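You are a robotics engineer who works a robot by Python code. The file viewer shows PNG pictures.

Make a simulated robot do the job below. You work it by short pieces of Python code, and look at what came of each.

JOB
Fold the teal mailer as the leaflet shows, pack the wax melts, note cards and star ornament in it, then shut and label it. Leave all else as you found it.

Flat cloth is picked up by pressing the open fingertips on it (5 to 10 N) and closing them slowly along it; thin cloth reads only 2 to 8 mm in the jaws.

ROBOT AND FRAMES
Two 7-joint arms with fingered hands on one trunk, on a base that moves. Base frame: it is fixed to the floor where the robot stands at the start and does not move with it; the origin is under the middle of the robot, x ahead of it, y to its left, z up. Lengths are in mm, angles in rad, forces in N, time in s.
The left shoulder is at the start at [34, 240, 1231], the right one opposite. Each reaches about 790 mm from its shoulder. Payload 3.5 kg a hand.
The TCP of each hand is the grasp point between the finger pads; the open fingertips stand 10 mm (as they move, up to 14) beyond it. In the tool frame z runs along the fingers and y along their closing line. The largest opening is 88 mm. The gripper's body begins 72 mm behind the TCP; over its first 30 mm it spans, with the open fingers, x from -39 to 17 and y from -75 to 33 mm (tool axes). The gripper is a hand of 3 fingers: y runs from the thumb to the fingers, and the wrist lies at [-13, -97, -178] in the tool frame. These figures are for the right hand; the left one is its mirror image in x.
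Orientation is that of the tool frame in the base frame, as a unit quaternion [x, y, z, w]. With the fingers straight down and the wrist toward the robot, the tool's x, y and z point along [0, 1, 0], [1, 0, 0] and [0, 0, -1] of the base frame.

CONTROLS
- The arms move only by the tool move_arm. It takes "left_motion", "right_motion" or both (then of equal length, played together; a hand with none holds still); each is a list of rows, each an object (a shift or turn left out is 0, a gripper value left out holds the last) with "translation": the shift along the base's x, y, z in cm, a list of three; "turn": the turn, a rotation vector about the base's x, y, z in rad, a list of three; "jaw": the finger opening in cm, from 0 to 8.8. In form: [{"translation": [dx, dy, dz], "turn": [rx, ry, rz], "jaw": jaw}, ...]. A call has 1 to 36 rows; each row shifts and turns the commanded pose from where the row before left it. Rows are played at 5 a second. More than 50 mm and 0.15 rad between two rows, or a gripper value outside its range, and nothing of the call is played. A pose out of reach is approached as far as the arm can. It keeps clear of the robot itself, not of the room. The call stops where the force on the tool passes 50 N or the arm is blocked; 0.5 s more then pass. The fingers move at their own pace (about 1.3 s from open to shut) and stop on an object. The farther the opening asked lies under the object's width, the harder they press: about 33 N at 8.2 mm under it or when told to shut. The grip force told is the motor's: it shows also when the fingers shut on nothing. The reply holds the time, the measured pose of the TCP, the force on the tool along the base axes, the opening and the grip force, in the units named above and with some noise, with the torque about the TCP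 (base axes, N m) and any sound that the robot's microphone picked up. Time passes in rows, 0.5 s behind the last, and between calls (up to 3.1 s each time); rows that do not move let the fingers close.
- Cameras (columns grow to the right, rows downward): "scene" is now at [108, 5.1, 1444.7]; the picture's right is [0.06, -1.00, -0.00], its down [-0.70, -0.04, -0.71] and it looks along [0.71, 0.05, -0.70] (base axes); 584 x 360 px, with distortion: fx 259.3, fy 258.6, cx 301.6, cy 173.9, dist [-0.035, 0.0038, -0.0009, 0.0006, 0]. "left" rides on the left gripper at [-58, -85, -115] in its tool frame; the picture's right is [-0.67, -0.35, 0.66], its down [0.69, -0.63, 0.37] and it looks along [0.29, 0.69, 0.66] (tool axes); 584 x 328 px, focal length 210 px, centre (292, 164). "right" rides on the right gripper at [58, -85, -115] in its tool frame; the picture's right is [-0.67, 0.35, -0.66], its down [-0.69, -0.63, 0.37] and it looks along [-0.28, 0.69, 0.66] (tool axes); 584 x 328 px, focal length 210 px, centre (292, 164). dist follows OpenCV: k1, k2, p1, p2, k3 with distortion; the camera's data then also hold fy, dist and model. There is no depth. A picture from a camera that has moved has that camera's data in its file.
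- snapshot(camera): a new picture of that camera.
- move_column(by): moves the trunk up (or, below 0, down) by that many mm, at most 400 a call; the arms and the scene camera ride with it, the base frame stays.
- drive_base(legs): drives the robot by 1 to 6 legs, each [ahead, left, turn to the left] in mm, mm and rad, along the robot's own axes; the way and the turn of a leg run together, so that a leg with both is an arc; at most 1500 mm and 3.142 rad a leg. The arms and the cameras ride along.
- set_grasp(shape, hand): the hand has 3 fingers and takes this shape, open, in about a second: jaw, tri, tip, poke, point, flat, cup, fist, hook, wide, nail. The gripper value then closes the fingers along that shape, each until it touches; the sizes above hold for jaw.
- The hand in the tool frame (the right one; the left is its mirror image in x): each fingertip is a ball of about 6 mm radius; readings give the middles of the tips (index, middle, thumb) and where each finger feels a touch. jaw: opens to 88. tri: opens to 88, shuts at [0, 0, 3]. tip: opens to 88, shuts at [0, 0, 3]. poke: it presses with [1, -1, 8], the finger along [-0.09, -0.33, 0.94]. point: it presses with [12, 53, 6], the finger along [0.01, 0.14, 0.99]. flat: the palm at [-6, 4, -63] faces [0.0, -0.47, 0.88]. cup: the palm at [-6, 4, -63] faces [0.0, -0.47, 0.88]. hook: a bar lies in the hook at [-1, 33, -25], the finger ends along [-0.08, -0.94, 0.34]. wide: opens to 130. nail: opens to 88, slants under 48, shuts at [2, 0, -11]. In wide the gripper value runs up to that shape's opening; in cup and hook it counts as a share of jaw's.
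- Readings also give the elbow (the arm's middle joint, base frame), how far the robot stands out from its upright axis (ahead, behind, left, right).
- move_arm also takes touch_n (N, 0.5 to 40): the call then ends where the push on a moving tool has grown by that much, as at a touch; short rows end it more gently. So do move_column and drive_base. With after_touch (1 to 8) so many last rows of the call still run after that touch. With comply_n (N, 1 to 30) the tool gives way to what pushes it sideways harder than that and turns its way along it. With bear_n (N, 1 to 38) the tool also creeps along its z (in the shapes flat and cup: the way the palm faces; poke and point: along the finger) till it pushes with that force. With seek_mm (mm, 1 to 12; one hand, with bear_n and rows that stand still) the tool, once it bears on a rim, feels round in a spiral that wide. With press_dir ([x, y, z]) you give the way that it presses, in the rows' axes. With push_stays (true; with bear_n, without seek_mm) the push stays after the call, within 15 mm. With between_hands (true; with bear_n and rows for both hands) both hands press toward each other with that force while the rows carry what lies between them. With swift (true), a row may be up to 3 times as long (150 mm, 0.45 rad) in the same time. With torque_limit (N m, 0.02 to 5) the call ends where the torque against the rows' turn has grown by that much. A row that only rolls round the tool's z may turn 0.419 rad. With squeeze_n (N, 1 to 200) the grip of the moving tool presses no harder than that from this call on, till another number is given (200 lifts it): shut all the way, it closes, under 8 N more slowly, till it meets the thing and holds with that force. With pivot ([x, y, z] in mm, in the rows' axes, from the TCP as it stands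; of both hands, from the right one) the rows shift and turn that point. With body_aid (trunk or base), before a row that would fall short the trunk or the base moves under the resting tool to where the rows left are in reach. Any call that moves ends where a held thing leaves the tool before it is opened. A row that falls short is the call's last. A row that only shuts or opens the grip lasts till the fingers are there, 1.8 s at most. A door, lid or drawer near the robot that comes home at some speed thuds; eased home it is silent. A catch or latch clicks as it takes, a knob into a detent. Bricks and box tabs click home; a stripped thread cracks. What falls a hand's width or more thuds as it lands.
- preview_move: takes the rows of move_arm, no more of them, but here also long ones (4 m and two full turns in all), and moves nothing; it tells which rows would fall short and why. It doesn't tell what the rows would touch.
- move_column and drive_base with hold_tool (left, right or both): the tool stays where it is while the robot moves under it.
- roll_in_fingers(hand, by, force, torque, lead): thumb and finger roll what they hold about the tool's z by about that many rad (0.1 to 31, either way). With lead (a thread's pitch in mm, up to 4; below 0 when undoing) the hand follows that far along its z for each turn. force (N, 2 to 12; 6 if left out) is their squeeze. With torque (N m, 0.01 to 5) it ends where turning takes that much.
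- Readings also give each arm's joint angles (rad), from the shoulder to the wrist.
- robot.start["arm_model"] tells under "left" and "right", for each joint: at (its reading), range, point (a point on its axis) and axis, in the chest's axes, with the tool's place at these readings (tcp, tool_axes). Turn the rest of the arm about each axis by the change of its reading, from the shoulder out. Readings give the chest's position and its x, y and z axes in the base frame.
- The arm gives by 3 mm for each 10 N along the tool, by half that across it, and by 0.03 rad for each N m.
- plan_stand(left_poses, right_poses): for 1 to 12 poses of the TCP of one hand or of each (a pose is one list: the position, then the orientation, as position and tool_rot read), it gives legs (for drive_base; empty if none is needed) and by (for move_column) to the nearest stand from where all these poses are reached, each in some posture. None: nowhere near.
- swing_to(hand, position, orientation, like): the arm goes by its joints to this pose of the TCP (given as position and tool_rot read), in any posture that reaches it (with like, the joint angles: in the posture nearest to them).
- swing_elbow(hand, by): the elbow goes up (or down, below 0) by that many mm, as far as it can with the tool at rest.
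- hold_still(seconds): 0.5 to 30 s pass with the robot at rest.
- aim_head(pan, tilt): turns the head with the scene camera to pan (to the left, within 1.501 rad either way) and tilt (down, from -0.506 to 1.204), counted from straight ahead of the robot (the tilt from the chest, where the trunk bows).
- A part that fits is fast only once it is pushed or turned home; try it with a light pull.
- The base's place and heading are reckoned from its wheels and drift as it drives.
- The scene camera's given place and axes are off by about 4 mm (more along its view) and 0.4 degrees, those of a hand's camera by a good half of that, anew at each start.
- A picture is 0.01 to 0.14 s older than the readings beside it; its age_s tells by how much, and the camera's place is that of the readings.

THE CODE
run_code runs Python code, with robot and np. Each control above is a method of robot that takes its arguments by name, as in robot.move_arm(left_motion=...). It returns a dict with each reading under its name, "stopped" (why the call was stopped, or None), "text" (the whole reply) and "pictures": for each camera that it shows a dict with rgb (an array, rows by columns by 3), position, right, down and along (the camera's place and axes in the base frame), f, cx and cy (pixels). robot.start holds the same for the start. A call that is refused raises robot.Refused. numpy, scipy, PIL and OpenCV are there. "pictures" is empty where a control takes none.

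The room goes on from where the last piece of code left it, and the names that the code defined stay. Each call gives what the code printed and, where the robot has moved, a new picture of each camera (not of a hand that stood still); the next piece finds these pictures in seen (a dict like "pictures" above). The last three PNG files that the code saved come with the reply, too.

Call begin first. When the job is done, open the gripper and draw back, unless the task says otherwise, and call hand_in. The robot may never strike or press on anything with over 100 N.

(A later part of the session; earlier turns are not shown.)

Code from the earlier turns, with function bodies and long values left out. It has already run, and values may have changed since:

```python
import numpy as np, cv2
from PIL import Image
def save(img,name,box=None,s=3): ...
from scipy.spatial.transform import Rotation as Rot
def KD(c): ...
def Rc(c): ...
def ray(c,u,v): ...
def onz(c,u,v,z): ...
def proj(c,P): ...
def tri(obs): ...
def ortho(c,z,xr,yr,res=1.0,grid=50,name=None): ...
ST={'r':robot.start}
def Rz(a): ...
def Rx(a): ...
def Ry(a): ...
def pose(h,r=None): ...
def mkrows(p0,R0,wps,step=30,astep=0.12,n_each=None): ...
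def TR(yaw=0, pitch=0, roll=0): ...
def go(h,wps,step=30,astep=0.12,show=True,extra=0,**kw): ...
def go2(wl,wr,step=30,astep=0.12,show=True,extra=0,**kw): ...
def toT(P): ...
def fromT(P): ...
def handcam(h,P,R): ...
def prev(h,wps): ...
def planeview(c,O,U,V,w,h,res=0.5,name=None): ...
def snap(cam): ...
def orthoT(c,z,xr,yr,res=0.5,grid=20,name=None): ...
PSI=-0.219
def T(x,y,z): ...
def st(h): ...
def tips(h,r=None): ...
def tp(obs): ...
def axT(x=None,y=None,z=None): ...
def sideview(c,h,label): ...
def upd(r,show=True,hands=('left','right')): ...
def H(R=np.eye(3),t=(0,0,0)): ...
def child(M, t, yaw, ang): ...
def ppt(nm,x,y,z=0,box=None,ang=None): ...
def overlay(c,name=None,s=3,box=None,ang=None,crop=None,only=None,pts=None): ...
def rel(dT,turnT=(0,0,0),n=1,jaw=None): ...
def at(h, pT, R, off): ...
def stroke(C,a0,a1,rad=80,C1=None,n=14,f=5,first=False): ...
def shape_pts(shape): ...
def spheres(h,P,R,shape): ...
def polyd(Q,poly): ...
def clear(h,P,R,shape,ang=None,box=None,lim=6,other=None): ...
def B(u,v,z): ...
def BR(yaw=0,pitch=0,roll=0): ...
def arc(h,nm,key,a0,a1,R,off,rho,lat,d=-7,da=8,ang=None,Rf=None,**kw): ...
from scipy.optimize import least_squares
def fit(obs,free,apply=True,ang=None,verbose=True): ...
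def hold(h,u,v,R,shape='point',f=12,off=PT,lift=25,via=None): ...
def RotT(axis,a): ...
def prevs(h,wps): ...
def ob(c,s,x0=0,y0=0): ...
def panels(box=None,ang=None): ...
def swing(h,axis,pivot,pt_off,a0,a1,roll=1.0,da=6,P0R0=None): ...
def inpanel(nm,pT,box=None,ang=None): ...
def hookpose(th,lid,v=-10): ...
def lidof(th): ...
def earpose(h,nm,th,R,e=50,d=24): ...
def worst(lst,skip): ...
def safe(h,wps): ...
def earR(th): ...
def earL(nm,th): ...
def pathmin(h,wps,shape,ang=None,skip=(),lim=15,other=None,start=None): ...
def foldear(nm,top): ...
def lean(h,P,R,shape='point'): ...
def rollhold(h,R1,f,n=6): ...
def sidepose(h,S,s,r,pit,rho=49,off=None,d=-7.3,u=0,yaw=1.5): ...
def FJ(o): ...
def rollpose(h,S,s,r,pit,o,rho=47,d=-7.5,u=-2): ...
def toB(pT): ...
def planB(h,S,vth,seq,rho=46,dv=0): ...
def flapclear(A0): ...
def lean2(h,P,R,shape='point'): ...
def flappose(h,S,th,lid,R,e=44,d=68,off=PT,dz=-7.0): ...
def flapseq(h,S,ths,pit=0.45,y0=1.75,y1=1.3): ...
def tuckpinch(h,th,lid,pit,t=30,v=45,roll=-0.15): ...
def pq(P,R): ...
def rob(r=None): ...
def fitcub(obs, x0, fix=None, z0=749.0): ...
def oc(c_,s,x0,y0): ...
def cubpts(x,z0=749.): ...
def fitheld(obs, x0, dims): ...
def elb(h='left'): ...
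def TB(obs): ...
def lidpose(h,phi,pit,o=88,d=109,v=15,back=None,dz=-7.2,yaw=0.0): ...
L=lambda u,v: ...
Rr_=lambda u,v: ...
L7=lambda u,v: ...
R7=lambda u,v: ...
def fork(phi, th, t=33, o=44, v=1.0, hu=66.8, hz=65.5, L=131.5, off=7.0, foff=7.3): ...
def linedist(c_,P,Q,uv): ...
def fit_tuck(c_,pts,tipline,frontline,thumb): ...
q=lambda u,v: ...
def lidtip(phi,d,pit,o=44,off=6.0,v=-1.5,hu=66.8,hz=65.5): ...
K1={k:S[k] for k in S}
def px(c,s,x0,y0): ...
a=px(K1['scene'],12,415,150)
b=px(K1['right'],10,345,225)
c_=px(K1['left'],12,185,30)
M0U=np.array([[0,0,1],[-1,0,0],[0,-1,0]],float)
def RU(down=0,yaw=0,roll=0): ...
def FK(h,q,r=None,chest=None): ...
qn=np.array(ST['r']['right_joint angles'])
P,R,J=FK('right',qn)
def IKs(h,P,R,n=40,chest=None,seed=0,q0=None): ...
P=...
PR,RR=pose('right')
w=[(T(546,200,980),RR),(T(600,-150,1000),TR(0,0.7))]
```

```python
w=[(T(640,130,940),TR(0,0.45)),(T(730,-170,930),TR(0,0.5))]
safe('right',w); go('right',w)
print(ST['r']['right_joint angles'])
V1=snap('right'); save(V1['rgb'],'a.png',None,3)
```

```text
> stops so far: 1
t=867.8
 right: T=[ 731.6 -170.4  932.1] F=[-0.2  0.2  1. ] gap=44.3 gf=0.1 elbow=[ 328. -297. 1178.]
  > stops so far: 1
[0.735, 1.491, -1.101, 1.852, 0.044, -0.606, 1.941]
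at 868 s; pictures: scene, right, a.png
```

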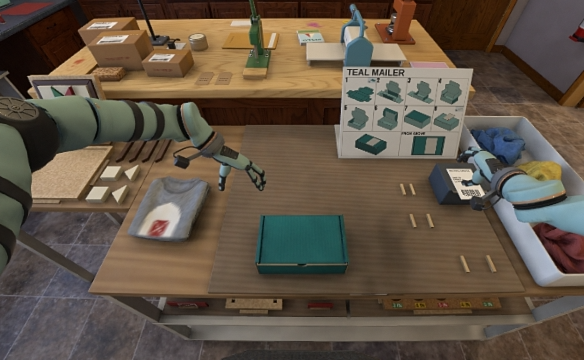

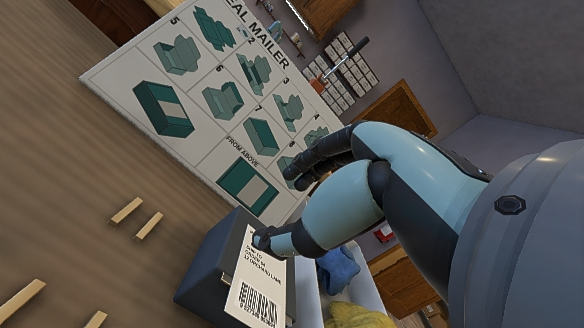

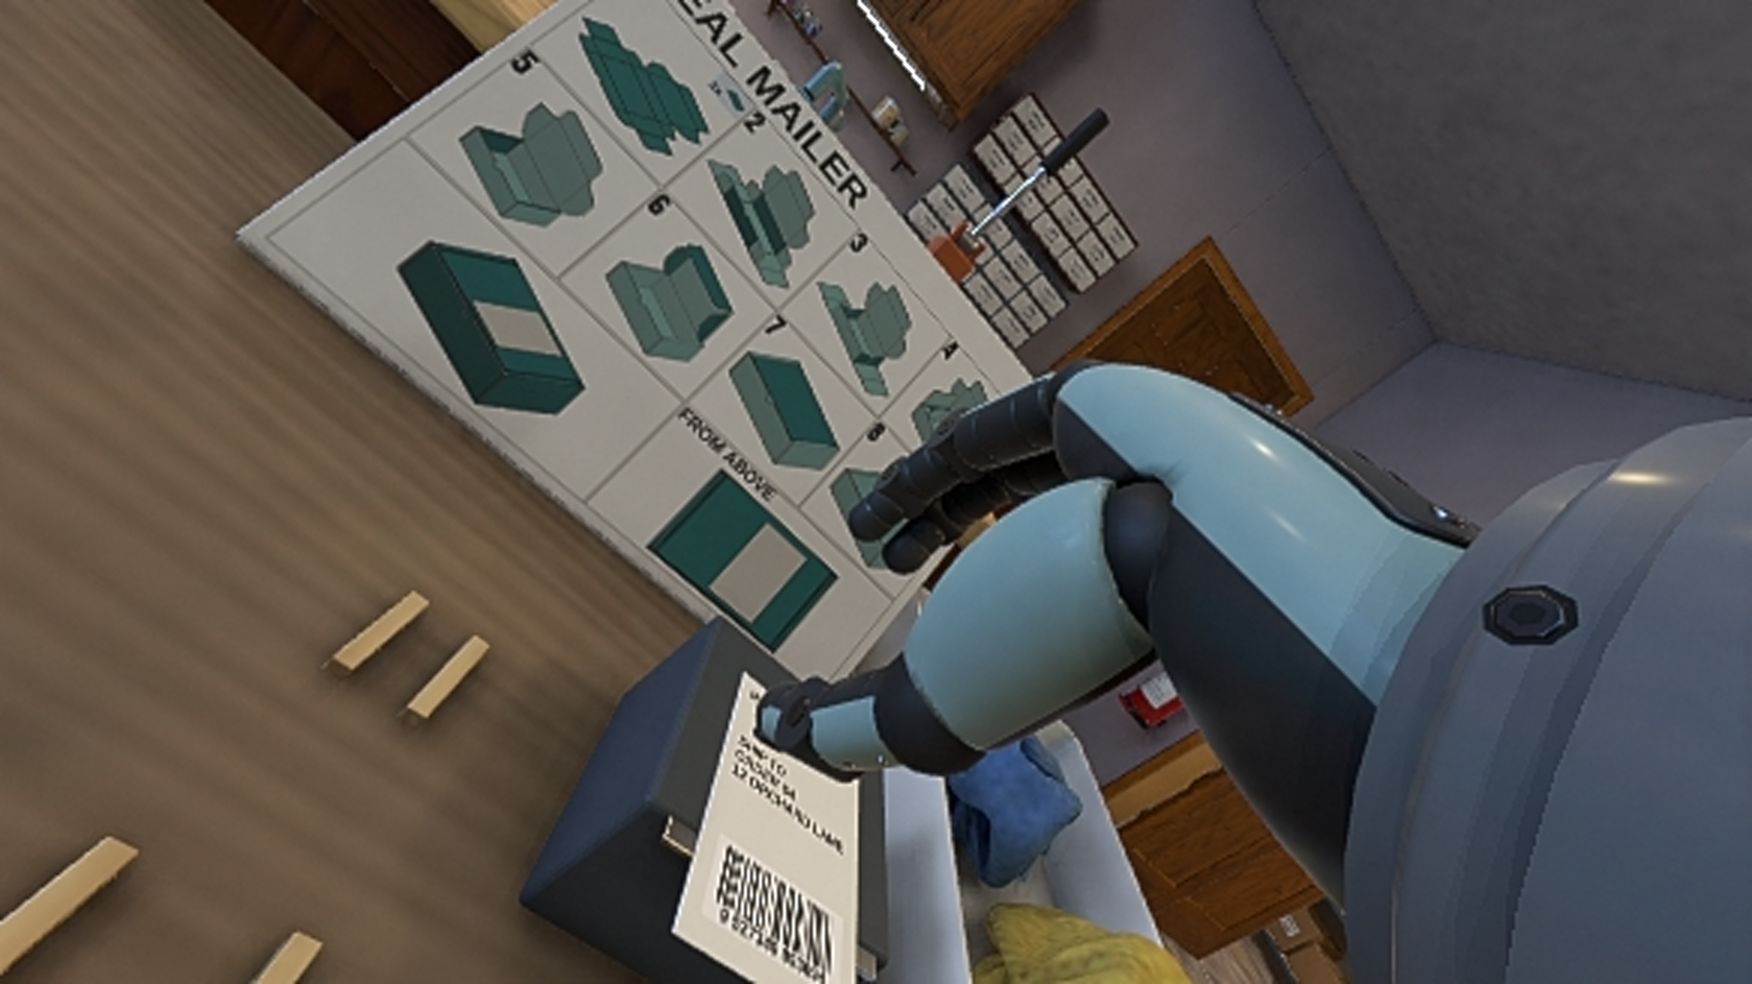

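```python
print(toT(V1['position']))
# pose whose camera is nearer to the panel, fingers clear of the leaflet
for P,R in [(T(850,-120,880),TR(-0.1,0.25)),(T(860,-130,870),TR(-0.2,0.15)),(T(850,-150,880),TR(0,0.2))]:
    hc=handcam('right',P,R); print(toT(hc['position']).round(), proj(hc,np.array([T(965,-190,800),T(965,-130,770),T(980,-250,840)])).round())
    C,rad,nm=spheres('right',P,R,('jaw',44)); print(' max x',(C[:,0]+rad).max().round(),'min z',(C[:,2]-rad).min().round(), prevs('right',[(P,R)]))
```

```text
[ 600.978 -112.42   993.7  ]
Traceback (most recent call last):
  File "code219", line 4, in <module>
    hc=handcam('right',P,R); print(toT(hc['position']).round(), proj(hc,np.array([T(965,-190,800),T(965,-130,770),T(980,-250,840)])).round())
  File "code10", line 5, in handcam
    Rrel=Rh.T@Rc(c0); prel=Rh.T@(np.array(c0['position'])-Ph)
              ~~^^^^
  File "code2", line 11, in Rc
    M=np.array([c['right'],c['down'],c['along']],float).T
                ~^^^^^^^^^
IndexError: only integers, slices (`:`), ellipsis (`...`), numpy.newaxis (`None`) and integer or boolean arrays are valid indices
at 868 s; pictures: none, as the robot has not moved
```

```python
CAMREL={}
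for h in ('left','right'):
    c0=robot.start['pictures'][h]; Ph,Rh=pose(h,robot.start)
    CAMREL[h]=(Rh.T@Rc(c0),Rh.T@(np.array(c0['position'])-Ph))
def handcam(h,P,R):
    M=R@CAMREL[h][0]
    return dict(position=np.array(P)+R@CAMREL[h][1],right=M[:,0],down=M[:,1],along=M[:,2],f=210.3,cx=292.,cy=164.)
print(CAMREL['right'][1])
for P,R in [(T(850,-120,880),TR(-0.1,0.25)),(T(860,-130,870),TR(-0.2,0.15)),(T(850,-150,880),TR(0,0.2))]:
    hc=handcam('right',P,R); print(toT(hc['position']).round(), proj(hc,np.array([T(965,-190,800),T(965,-130,770),T(980,-250,840)])).round())
    C,rad,nm=spheres('right',P,R,('jaw',44)); print(' max x',(C[:,0]+rad).max().round(),'min z',(C[:,2]-rad).min().round(), prevs('right',[(P,R)]))
print(tp([(V1,720/3,470/3),(K1['scene'],413,135.5)]),tp([(V1,770/3,652/3),(K1['scene'],442.7,155)]))
```

```text
[  57.237  -85.563 -114.96 ]
[745. -52. 970.] [[289. 195.]
 [245. 180.]
 [336. 199.]]
 max x 888.0 min z 865.0 every row is in reach
[772. -54. 971.] [[291. 179.]
 [243. 164.]
 [340. 181.]]
 max x 900.0 min z 858.0 every row is in reach
[743. -93. 976.] [[283. 186.]
 [239. 167.]
 [333. 195.]]
 max x 891.0 min z 866.0 every row is in reach
(array([ 991.7, -154.4,  821.8]), array([0.5, 0.5])) (array([ 942.8, -258.4,  774.2]), array([2.4, 2.4]))
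at 870 s; pictures: scene
```

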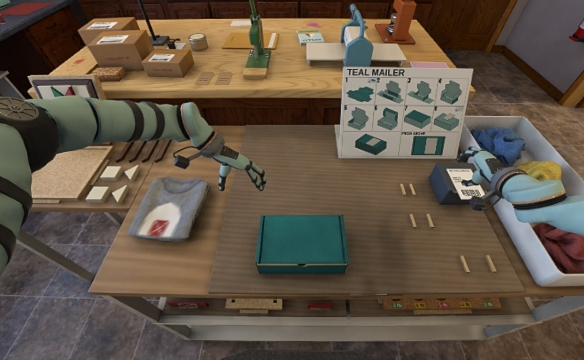

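```python
P,R=T(890,-230,900),TR(0,0.55)
hc=handcam('right',P,R); print(toT(hc['position']).round(), proj(hc,np.array([T(975,-205,800),T(992,-154,822),T(950,-258,774)])).round())
C,rad,nm=spheres('right',P,R,('jaw',44)); print(' max x',(C[:,0]+rad).max().round(),'min z',(C[:,2]-rad).min().round(),'min y',(C[:,1]-rad).min().round())
safe('right',[(P,R)]); go('right',[(P,R)],step=25,extra=2,touch_n=10)
V2=snap('right'); save(V2['rgb'],'a.png',(100,100,340,300),5)
```

```text
[ 757. -173.  953.] [[205. 203.]
 [187. 156.]
 [219. 257.]]
 max x 922.0 min z 877.0 min y -287.0
  > stops so far: 1
t=880.0
 right: T=[ 888.6 -230.4  899. ] F=[ 0.6 -0.4  0.8] gap=44.3 gf=0.1 elbow=[ 445. -205. 1109.]
  > left_mean force: [0.05, 0.16, 0.13]
  > right_mean force: [0.09, -0.28, -0.26]
  > stops so far: 1
at 880 s; pictures: scene, right, a.png
```

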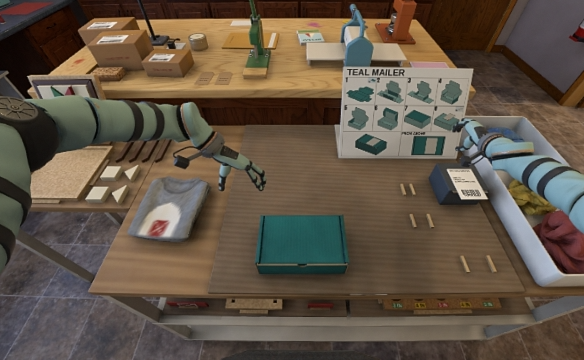

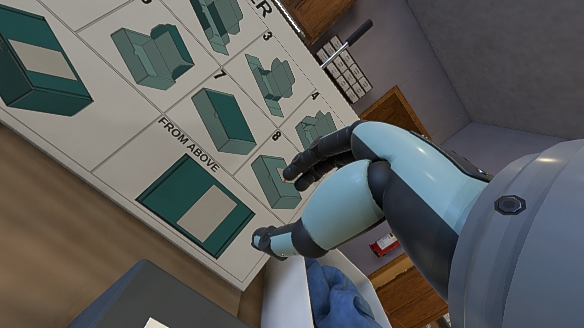

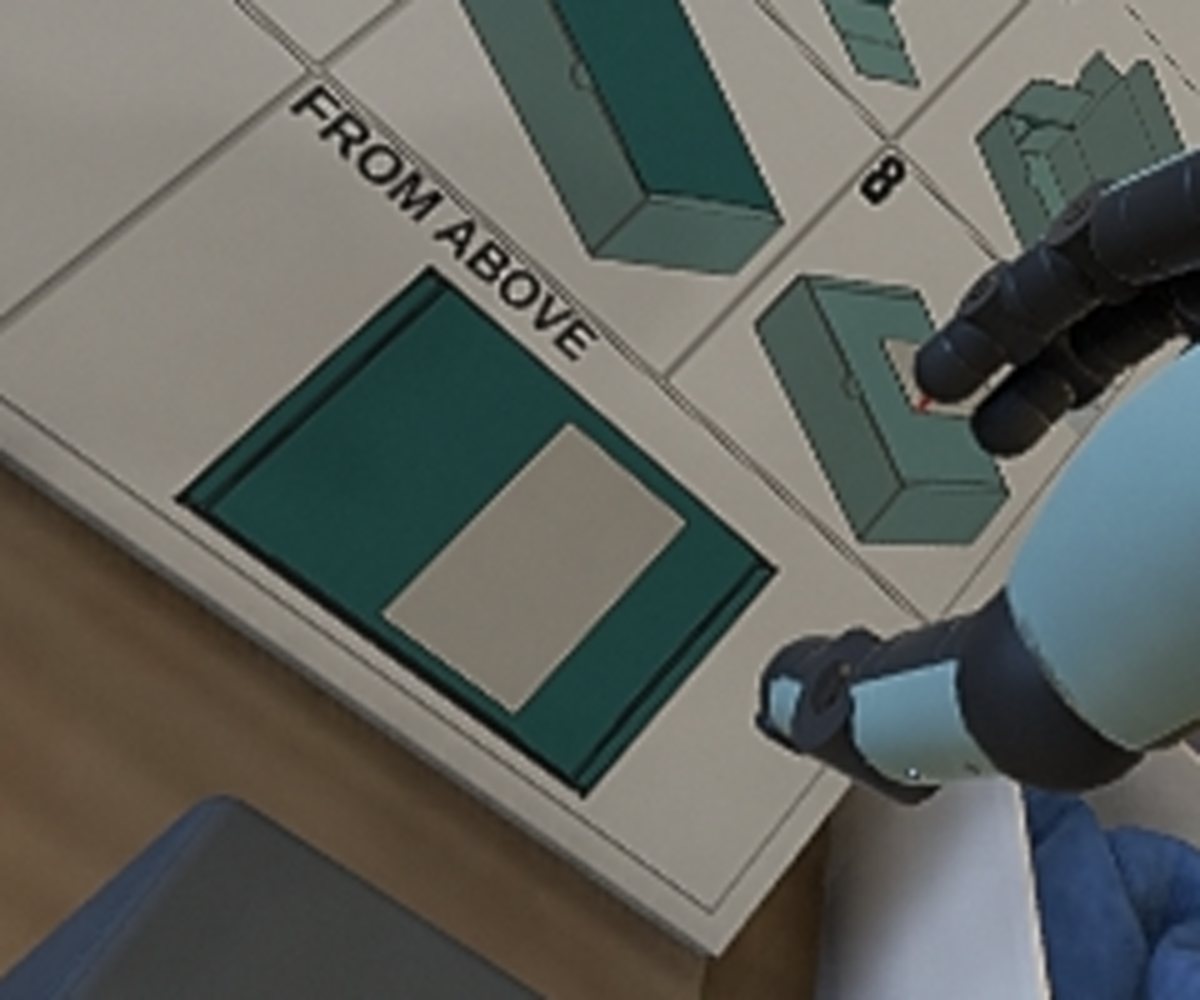

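```python
src=np.float32([(430,264),(778,570),(585,797),(175,499)])
W_,D_=218.,137.
dst=np.float32([(-W_/2,D_/2),(W_/2,D_/2),(W_/2,-D_/2),(-W_/2,-D_/2)])
Hm=cv2.getPerspectiveTransform(src,dst)
lab=np.float32([(571,422),(686,521),(514,714),(382,613)])
q_=cv2.perspectiveTransform(lab[None],Hm)[0]; print(q_.round(1),q_.mean(0))
im=np.array(Image.open('a.png'))
Sm=np.array([[4,0,520],[0,-4,350],[0,0,1.]])
Image.fromarray(cv2.warpPerspective(im,Sm@Hm,(1040,700))).save('b.png')
save(V2['rgb'],'c.png',(0,0,140,140),7)
# bin rim
o,d=ray(V2,305.5,290); 
for z in (840,860,880,900):
    print(z,toT(onz(V2,305.5,290,z)).round(),toT(onz(K1['scene'],500,202,z)).round(),toT(onz(K1['left'],185+400/12,30+270/12,z)).round())
```

```text
[[-16.8  56.8]
 [ 56.2  57.1]
 [ 56.6 -57.9]
 [-17.8 -56.8]] [19.546 -0.212]
840 [ 911. -332.  840.] [ 698. -301.  840.] [ 784. -295.  840.]
860 [ 884. -303.  860.] [ 684. -282.  860.] [ 770. -207.  860.]
880 [ 856. -275.  880.] [ 670. -263.  880.] [ 757. -119.  880.]
900 [ 829. -247.  900.] [ 656. -244.  900.] [743. -30. 900.]
at 880 s; pictures: b.png, c.png
```

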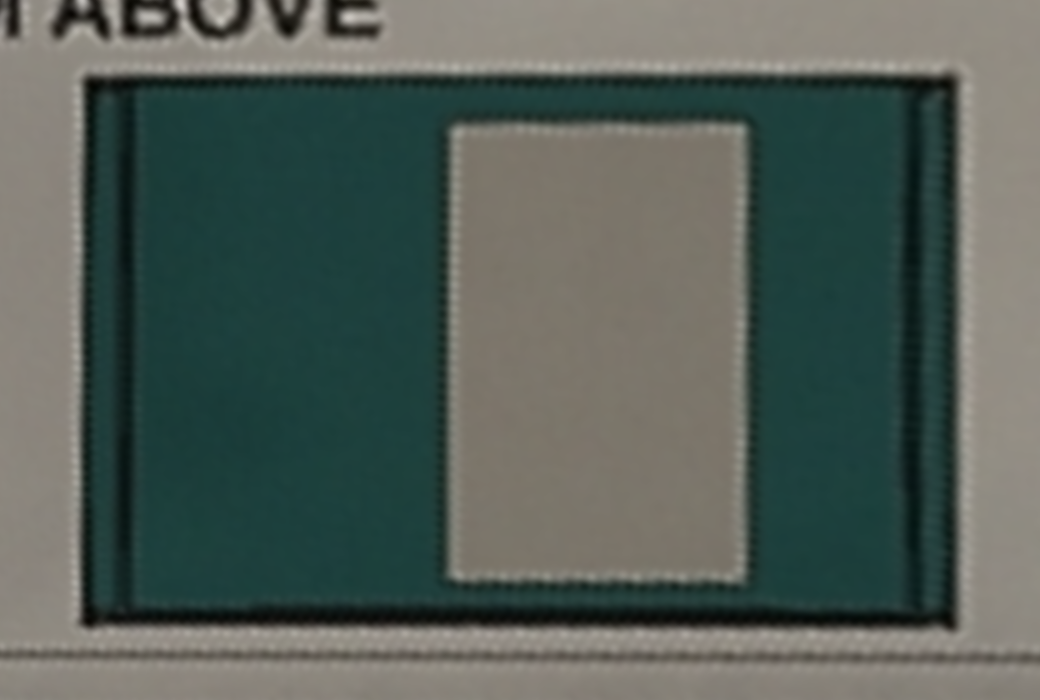

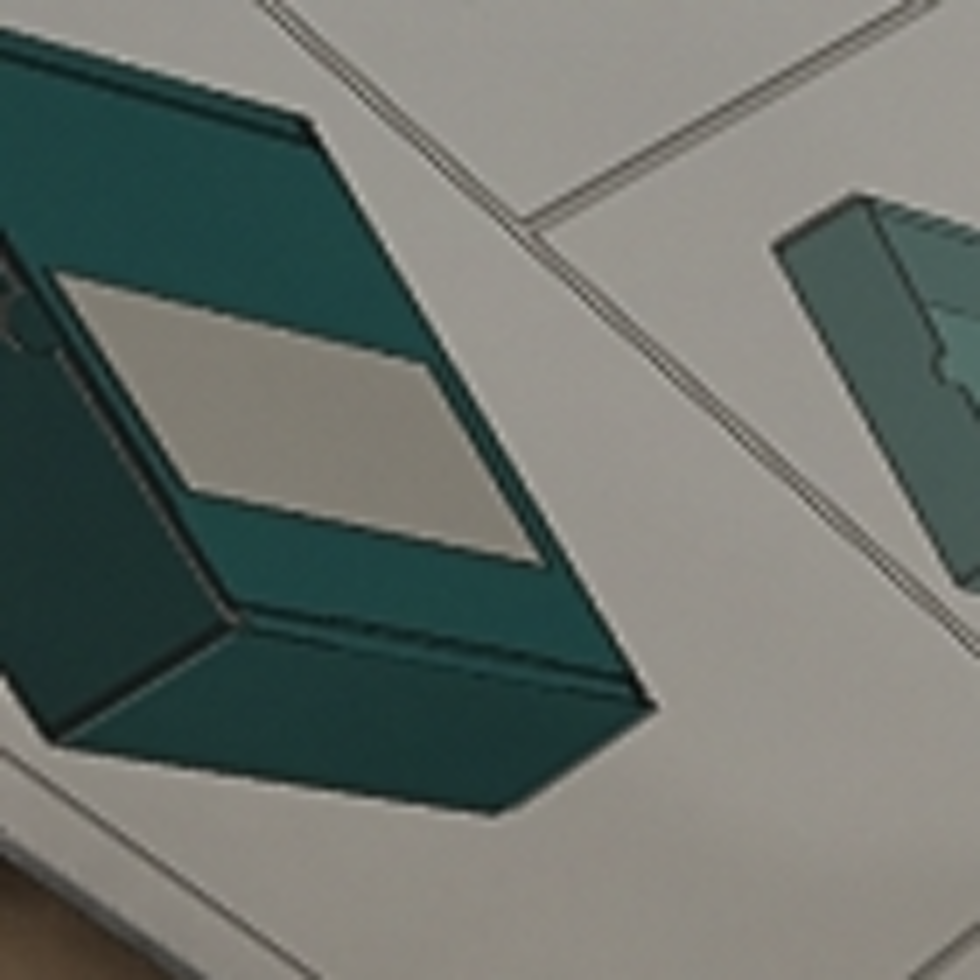

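```python
w=[(T(720,-180,945),TR(0,0.55))]
safe('right',w); go('right',w)
qa=np.array(ST['r']['right_joint angles']); print(qa)
Pf,Rf=T(720,-200,945),RU(0.15)
sol=IKs('right',Pf,Rf,1,q0=np.r_[qa[:6],-1.4]); print(sol); qb=sol[0][1]
for t in np.linspace(0,1,9):
    P,R,J=FK('right',qa+(qb-qa)*t); C,rad,nm=spheres('right',P,R,('jaw',44))
    print(toT(P).round(),'min z',(C[:,2]-rad).min().round(),'max x',(C[:,0]+rad).max().round(),'elbow',toT(J[3]).round())
```

```text
> stops so far: 1
t=884.0
 right: T=[ 720.5 -179.1  944.3] F=[ 0.3  0.4 -0.2] gap=44.3 gf=0.0 elbow=[ 310. -302. 1179.]
  > stops so far: 1
[ 0.593  1.532 -0.958  1.899 -0.072 -0.597  2.002]
[(0.62, array([ 0.86,  1.57, -1.21,  1.89,  0.83, -0.63, -1.82]), array([ 331., -298., 1204.]))]
[ 719. -179.  947.] min z 925.0 max x 751.0 elbow [ 313. -303. 1178.]
[ 715. -193.  939.] min z 919.0 max x 749.0 elbow [ 315. -302. 1181.]
[ 712. -207.  935.] min z 921.0 max x 746.0 elbow [ 318. -301. 1185.]
[ 711. -218.  935.] min z 922.0 max x 742.0 elbow [ 320. -301. 1188.]
[ 712. -226.  938.] min z 917.0 max x 739.0 elbow [ 323. -300. 1191.]
[ 714. -228.  942.] min z 915.0 max x 737.0 elbow [ 325. -300. 1195.]
[ 718. -224.  946.] min z 914.0 max x 734.0 elbow [ 327. -299. 1198.]
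[ 720. -215.  948.] min z 909.0 max x 730.0 elbow [ 329. -298. 1201.]
[ 721. -202.  947.] min z 904.0 max x 733.0 elbow [ 331. -298. 1205.]
at 884 s; pictures: scene, right
```

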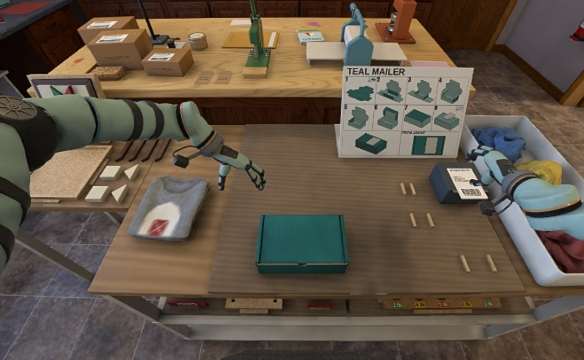

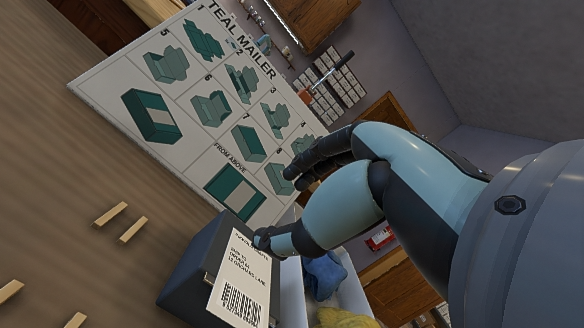

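```python
V3=seen['right']
w=[FK('right',qa+(qb-qa)*t)[:2] for t in np.linspace(0,1,9)[1:]]
safe('right',w); go('right',w,astep=0.14)
print(ST['r']['right_joint angles'])
V4=snap('right'); save(V4['rgb'],'a.png',None,2)
```

```text
> stops so far: 1
t=891.3
 right: T=[ 720.8 -202.5  949.3] F=[-0.2 -0.8  0. ] gap=44.0 gf=0.0 elbow=[ 365. -272. 1279.]
  > stops so far: 1
[1.672, 1.538, -2.218, 1.892, 0.431, -0.452, -1.29]
at 891 s; pictures: scene, right, a.png
```

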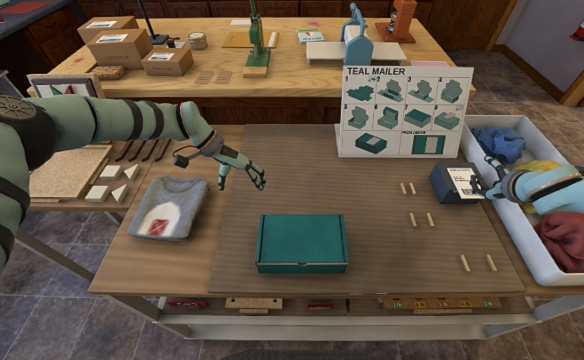

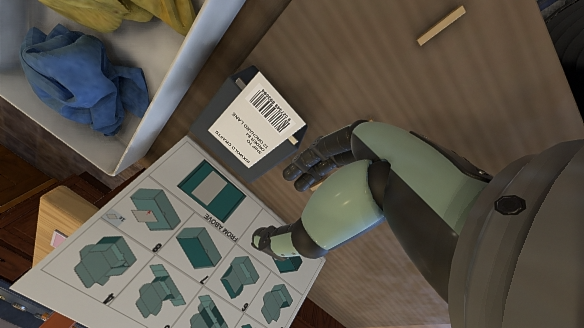

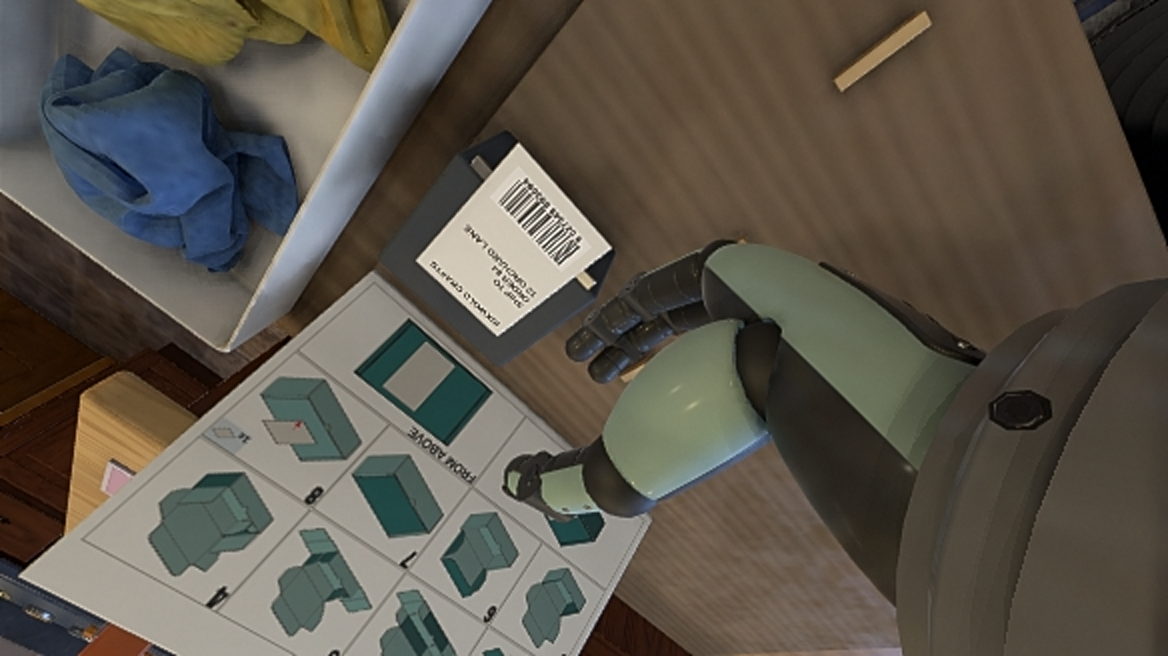

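```python
w=[(T(660,-235,900),RU(0.05)),(T(660,-250,860),RU(0))]
safe('right',w); go('right',w,step=20,extra=2)
V5=snap('right')
save(V3['rgb'],'a.png',(150,200,300,328),7)
save(V4['rgb'],'b.png',(180,55,320,190),7)
save(V5['rgb'],'c.png',None,3)
```

```text
> stops so far: 1
t=895.9
 right: T=[ 659.1 -251.1  858.7] F=[-0.2 -0.1 -0.4] gap=44.0 gf=0.0 elbow=[ 330. -298. 1198.]
  > left_mean force: [0.04, -0.07, -0.14]
  > right_mean force: [0.14, -0.03, -0.29]
  > stops so far: 1
at 896 s; pictures: scene, right, a.png, b.png, c.png
```

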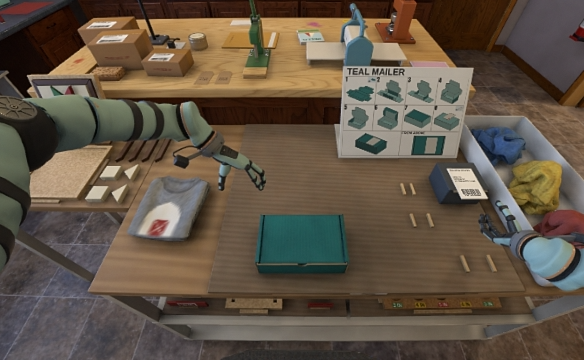

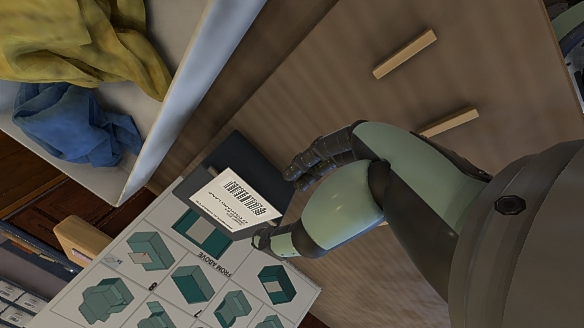

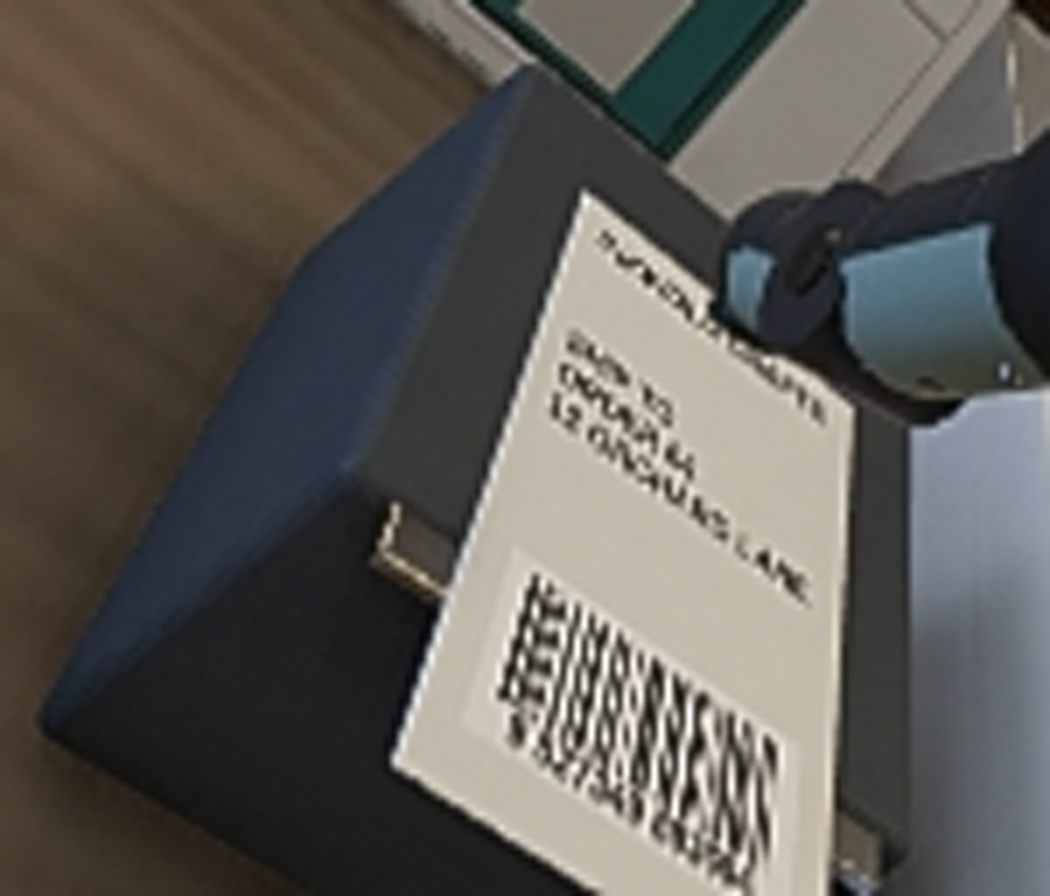

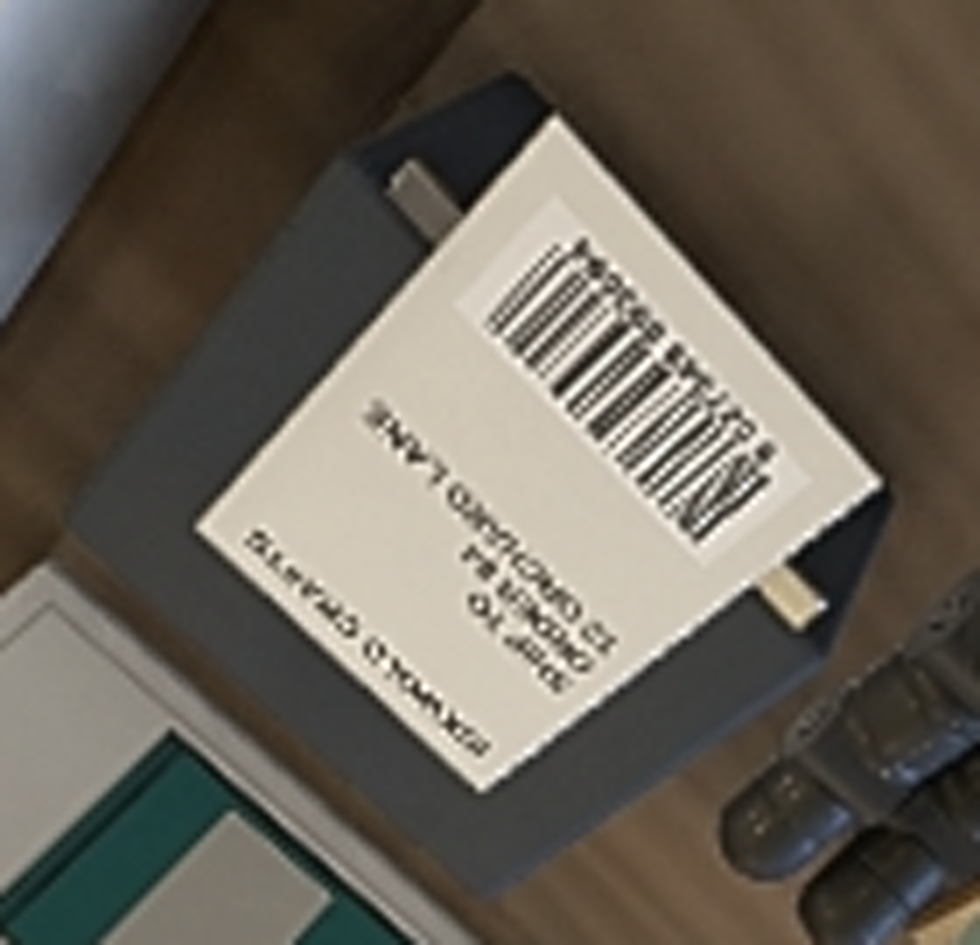

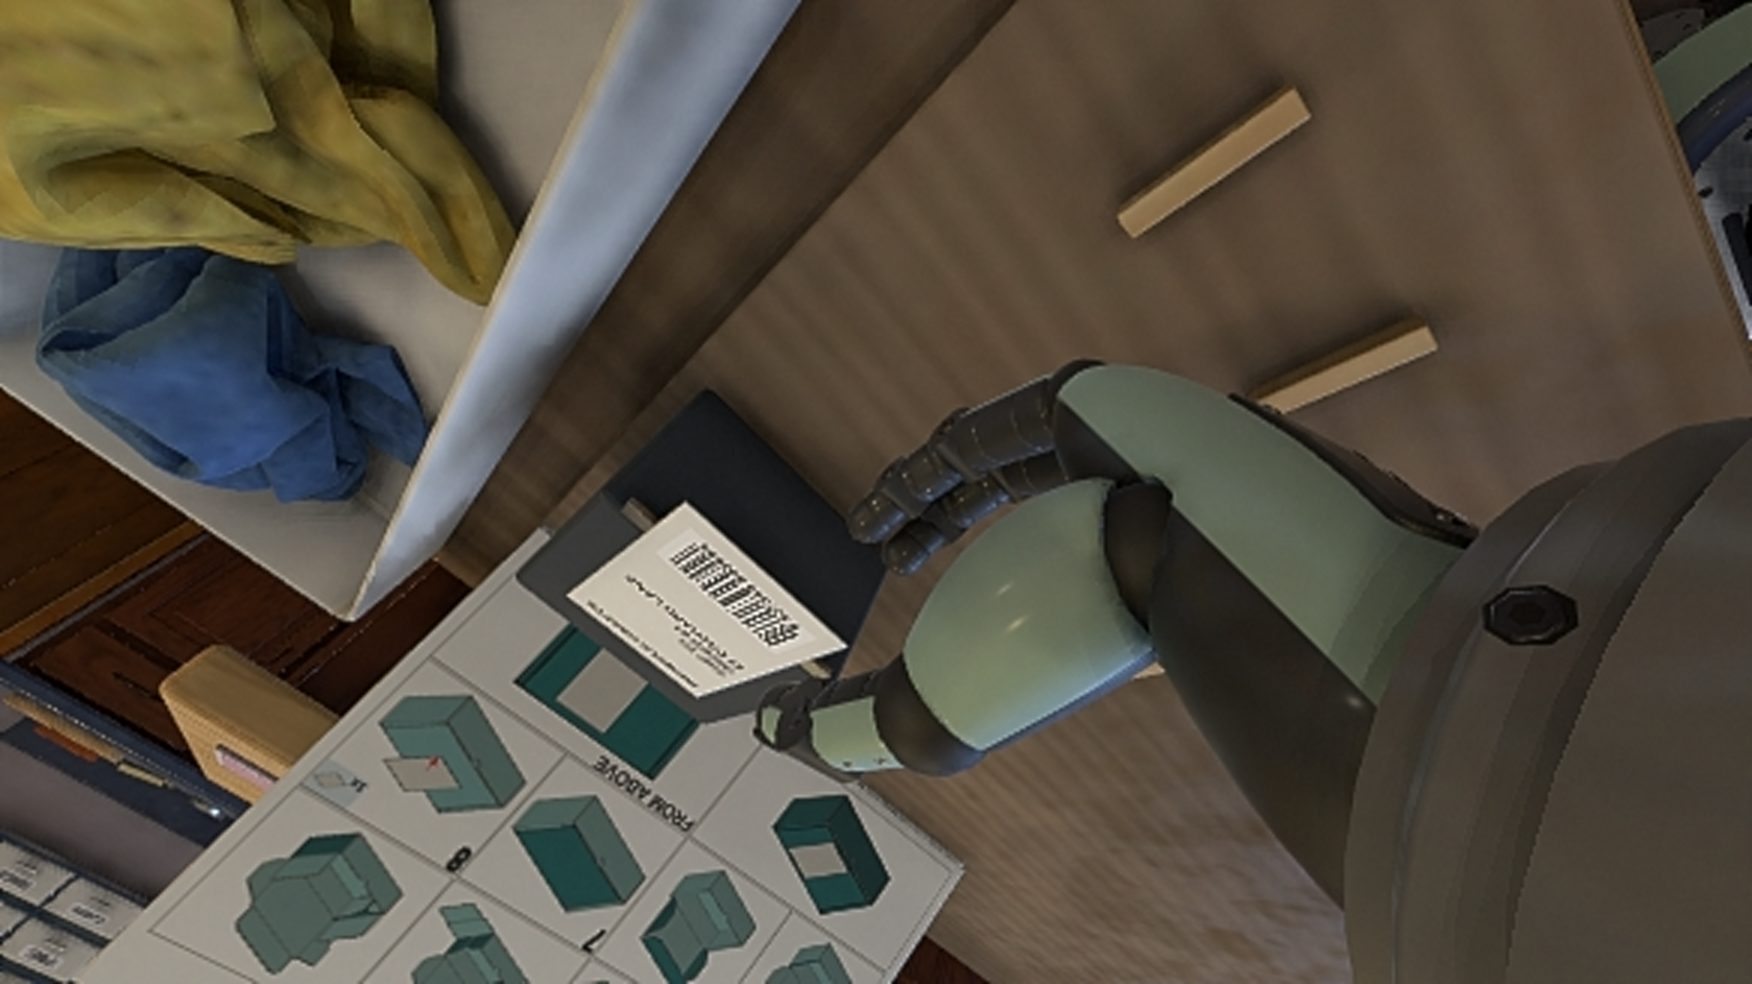

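```python
a=px(V3,7,150,200); b=px(V4,7,180,55); c_=px(V5,3,0,0); s_=px(K1['scene'],12,415,150); l_=px(K1['left'],12,185,30)
LB={}
for nm,o in dict(FL=[a(583,188),b(480,794),c_(699,697)],FR=[a(857,405),b(194,526),c_(567,595)],NL=[a(391,766),b(885,485),c_(846,649)],NR=[b(556,111),c_(687,501),s_(884,590),px(K1['right'],10,345,225)(770,903)],
  barL=[a(376,558),b(826,605)],barLb=[a(396,503),b(803,630)]).items():
    LB[nm]=tp(o)[0]; print(nm,tp(o))
print(np.linalg.norm(LB['FL']-LB['NL']),np.linalg.norm(LB['FL']-LB['FR']))
for nm,o in dict(FL=b(480,794),FR=b(194,526),NL=b(885,485),NR=b(556,111)).items(): print(nm,toT(onz(*o,LB['FL'][2])).round(1))
print('rim',tp([(V4,228/2,350/2),(V5,345/3,618/3)]))
```

```text
FL (array([ 840.2, -211.8,  822.9]), array([1.3, 1.2, 1.5]))
FR (array([ 839.7, -290.1,  823.5]), array([1.1, 1.1, 1.4]))
NL (array([ 722.6, -212.4,  824.6]), array([1.7, 0.9, 2.2]))
NR (array([ 723. , -290.2,  823.3]), array([0.9, 1.3, 1.5, 1.3]))
barL (array([ 748.5, -200.7,  819.3]), array([0., 0.]))
barLb (array([ 755.2, -199.6,  821.2]), array([0.6, 0.6]))
117.61381721549559 78.30389517769855
FL [ 839.3 -212.8  822.9]
FR [ 838.9 -290.6  822.9]
NL [ 722.4 -212.5  822.9]
NR [ 722.3 -290.6  822.9]
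rim (array([1104.4, -368.3,  821.4]), array([2.8, 2.8]))
at 896 s; pictures: none, as the robot has not moved
```

```python
w=[(T(690,-251,824),RU(0),28),(T(712,-251,824),RU(0),28)]
safe('right',w); go('right',w,step=15,extra=3)
V6=snap('right')
save(V6['rgb'],'a.png',(170,110,370,300),6)
print(tips('right').round(1))
```

```text
> stops so far: 1
t=899.8
 right: T=[ 713.1 -250.9  824.4] F=[0.  0.  0.6] gap=27.4 gf=0.1 elbow=[ 372. -277. 1159.]
  > left_mean force: [-0.33, 0.14, -0.23]
  > right_mean force: [0.07, 0.18, 0.09]
  > stops so far: 1
[[ 716.8 -256.2  804. ]
 [ 716.5 -242.4  804.3]
 [ 715.7 -251.4  845.6]]
at 900 s; pictures: scene, right, a.png
```

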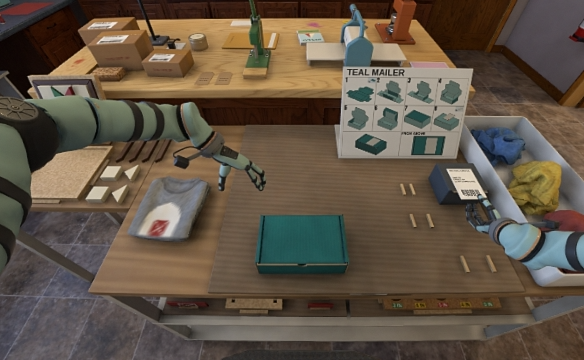

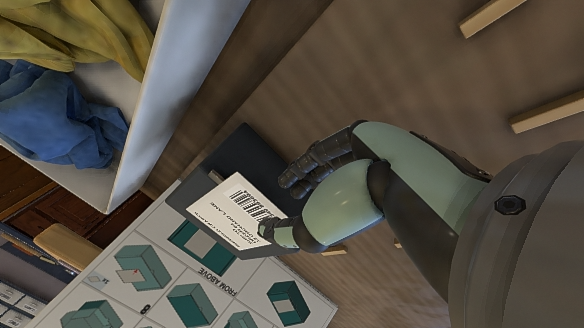

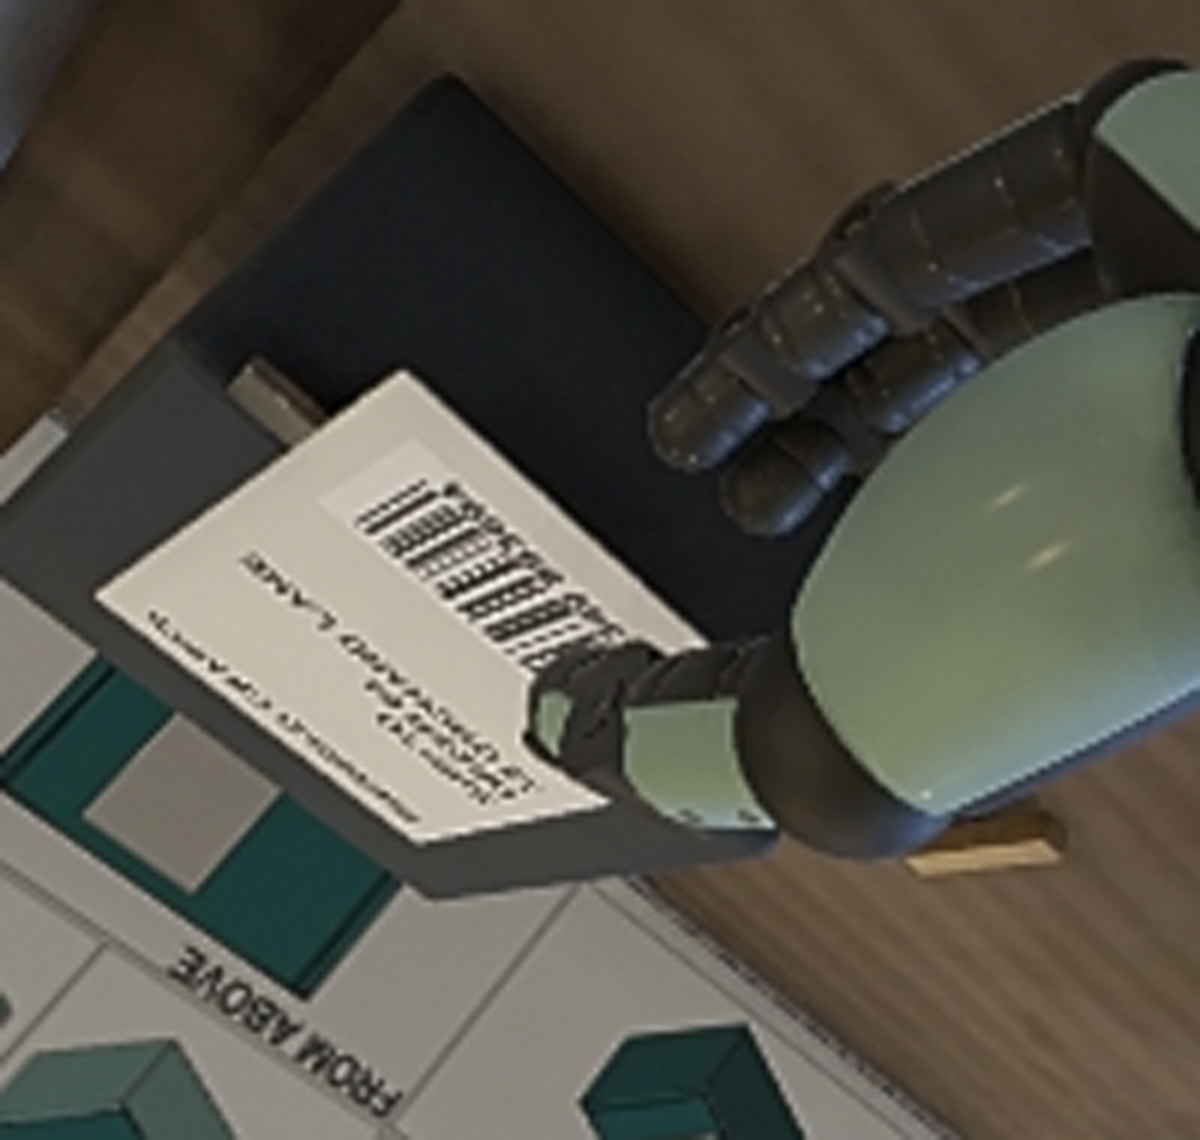

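```python
d_=px(V6,6,170,110)
print(tp([b(556,111),c_(687,501),d_(404,369)]),tp([b(194,526),c_(567,595),d_(94,598)]),tp([b(480,794),c_(699,697),d_(422,844)]))
print(toT(onz(*d_(404,369),824)).round(1),toT(onz(*d_(708,643),824)).round(1))
w=[(T(731,-251,824.5),RU(0),28)]
go('right',w,step=5,extra=3,touch_n=5)
V7=snap('right')
save(V7['rgb'],'a.png',(170,110,370,300),6)
print(tips('right').round(1))
```

```text
(array([ 720.6, -290.1,  826.5]), array([0.1, 0.7, 0.7])) (array([ 834.8, -290. ,  827.1]), array([0.1, 0.9, 0.9])) (array([ 835.4, -213.2,  826.5]), array([0.6, 0.5, 1.1]))
[ 724.2 -288.9  824. ] [ 724.1 -235.9  824. ]
  > stops so far: 1
t=903.4
 right: T=[ 730.  -251.1  824.7] F=[-0.4 -0.3  0.5] gap=27.4 gf=0.1 elbow=[ 380. -269. 1153.]
  > left_mean force: [0.08, -0.12, 0.52]
  > right_mean force: [-0.02, -0.19, 0.21]
  > stops so far: 1
[[ 733.7 -256.4  804.3]
 [ 733.2 -242.6  804.6]
 [ 732.5 -251.6  845.9]]
at 903 s; pictures: scene, right, a.png
```

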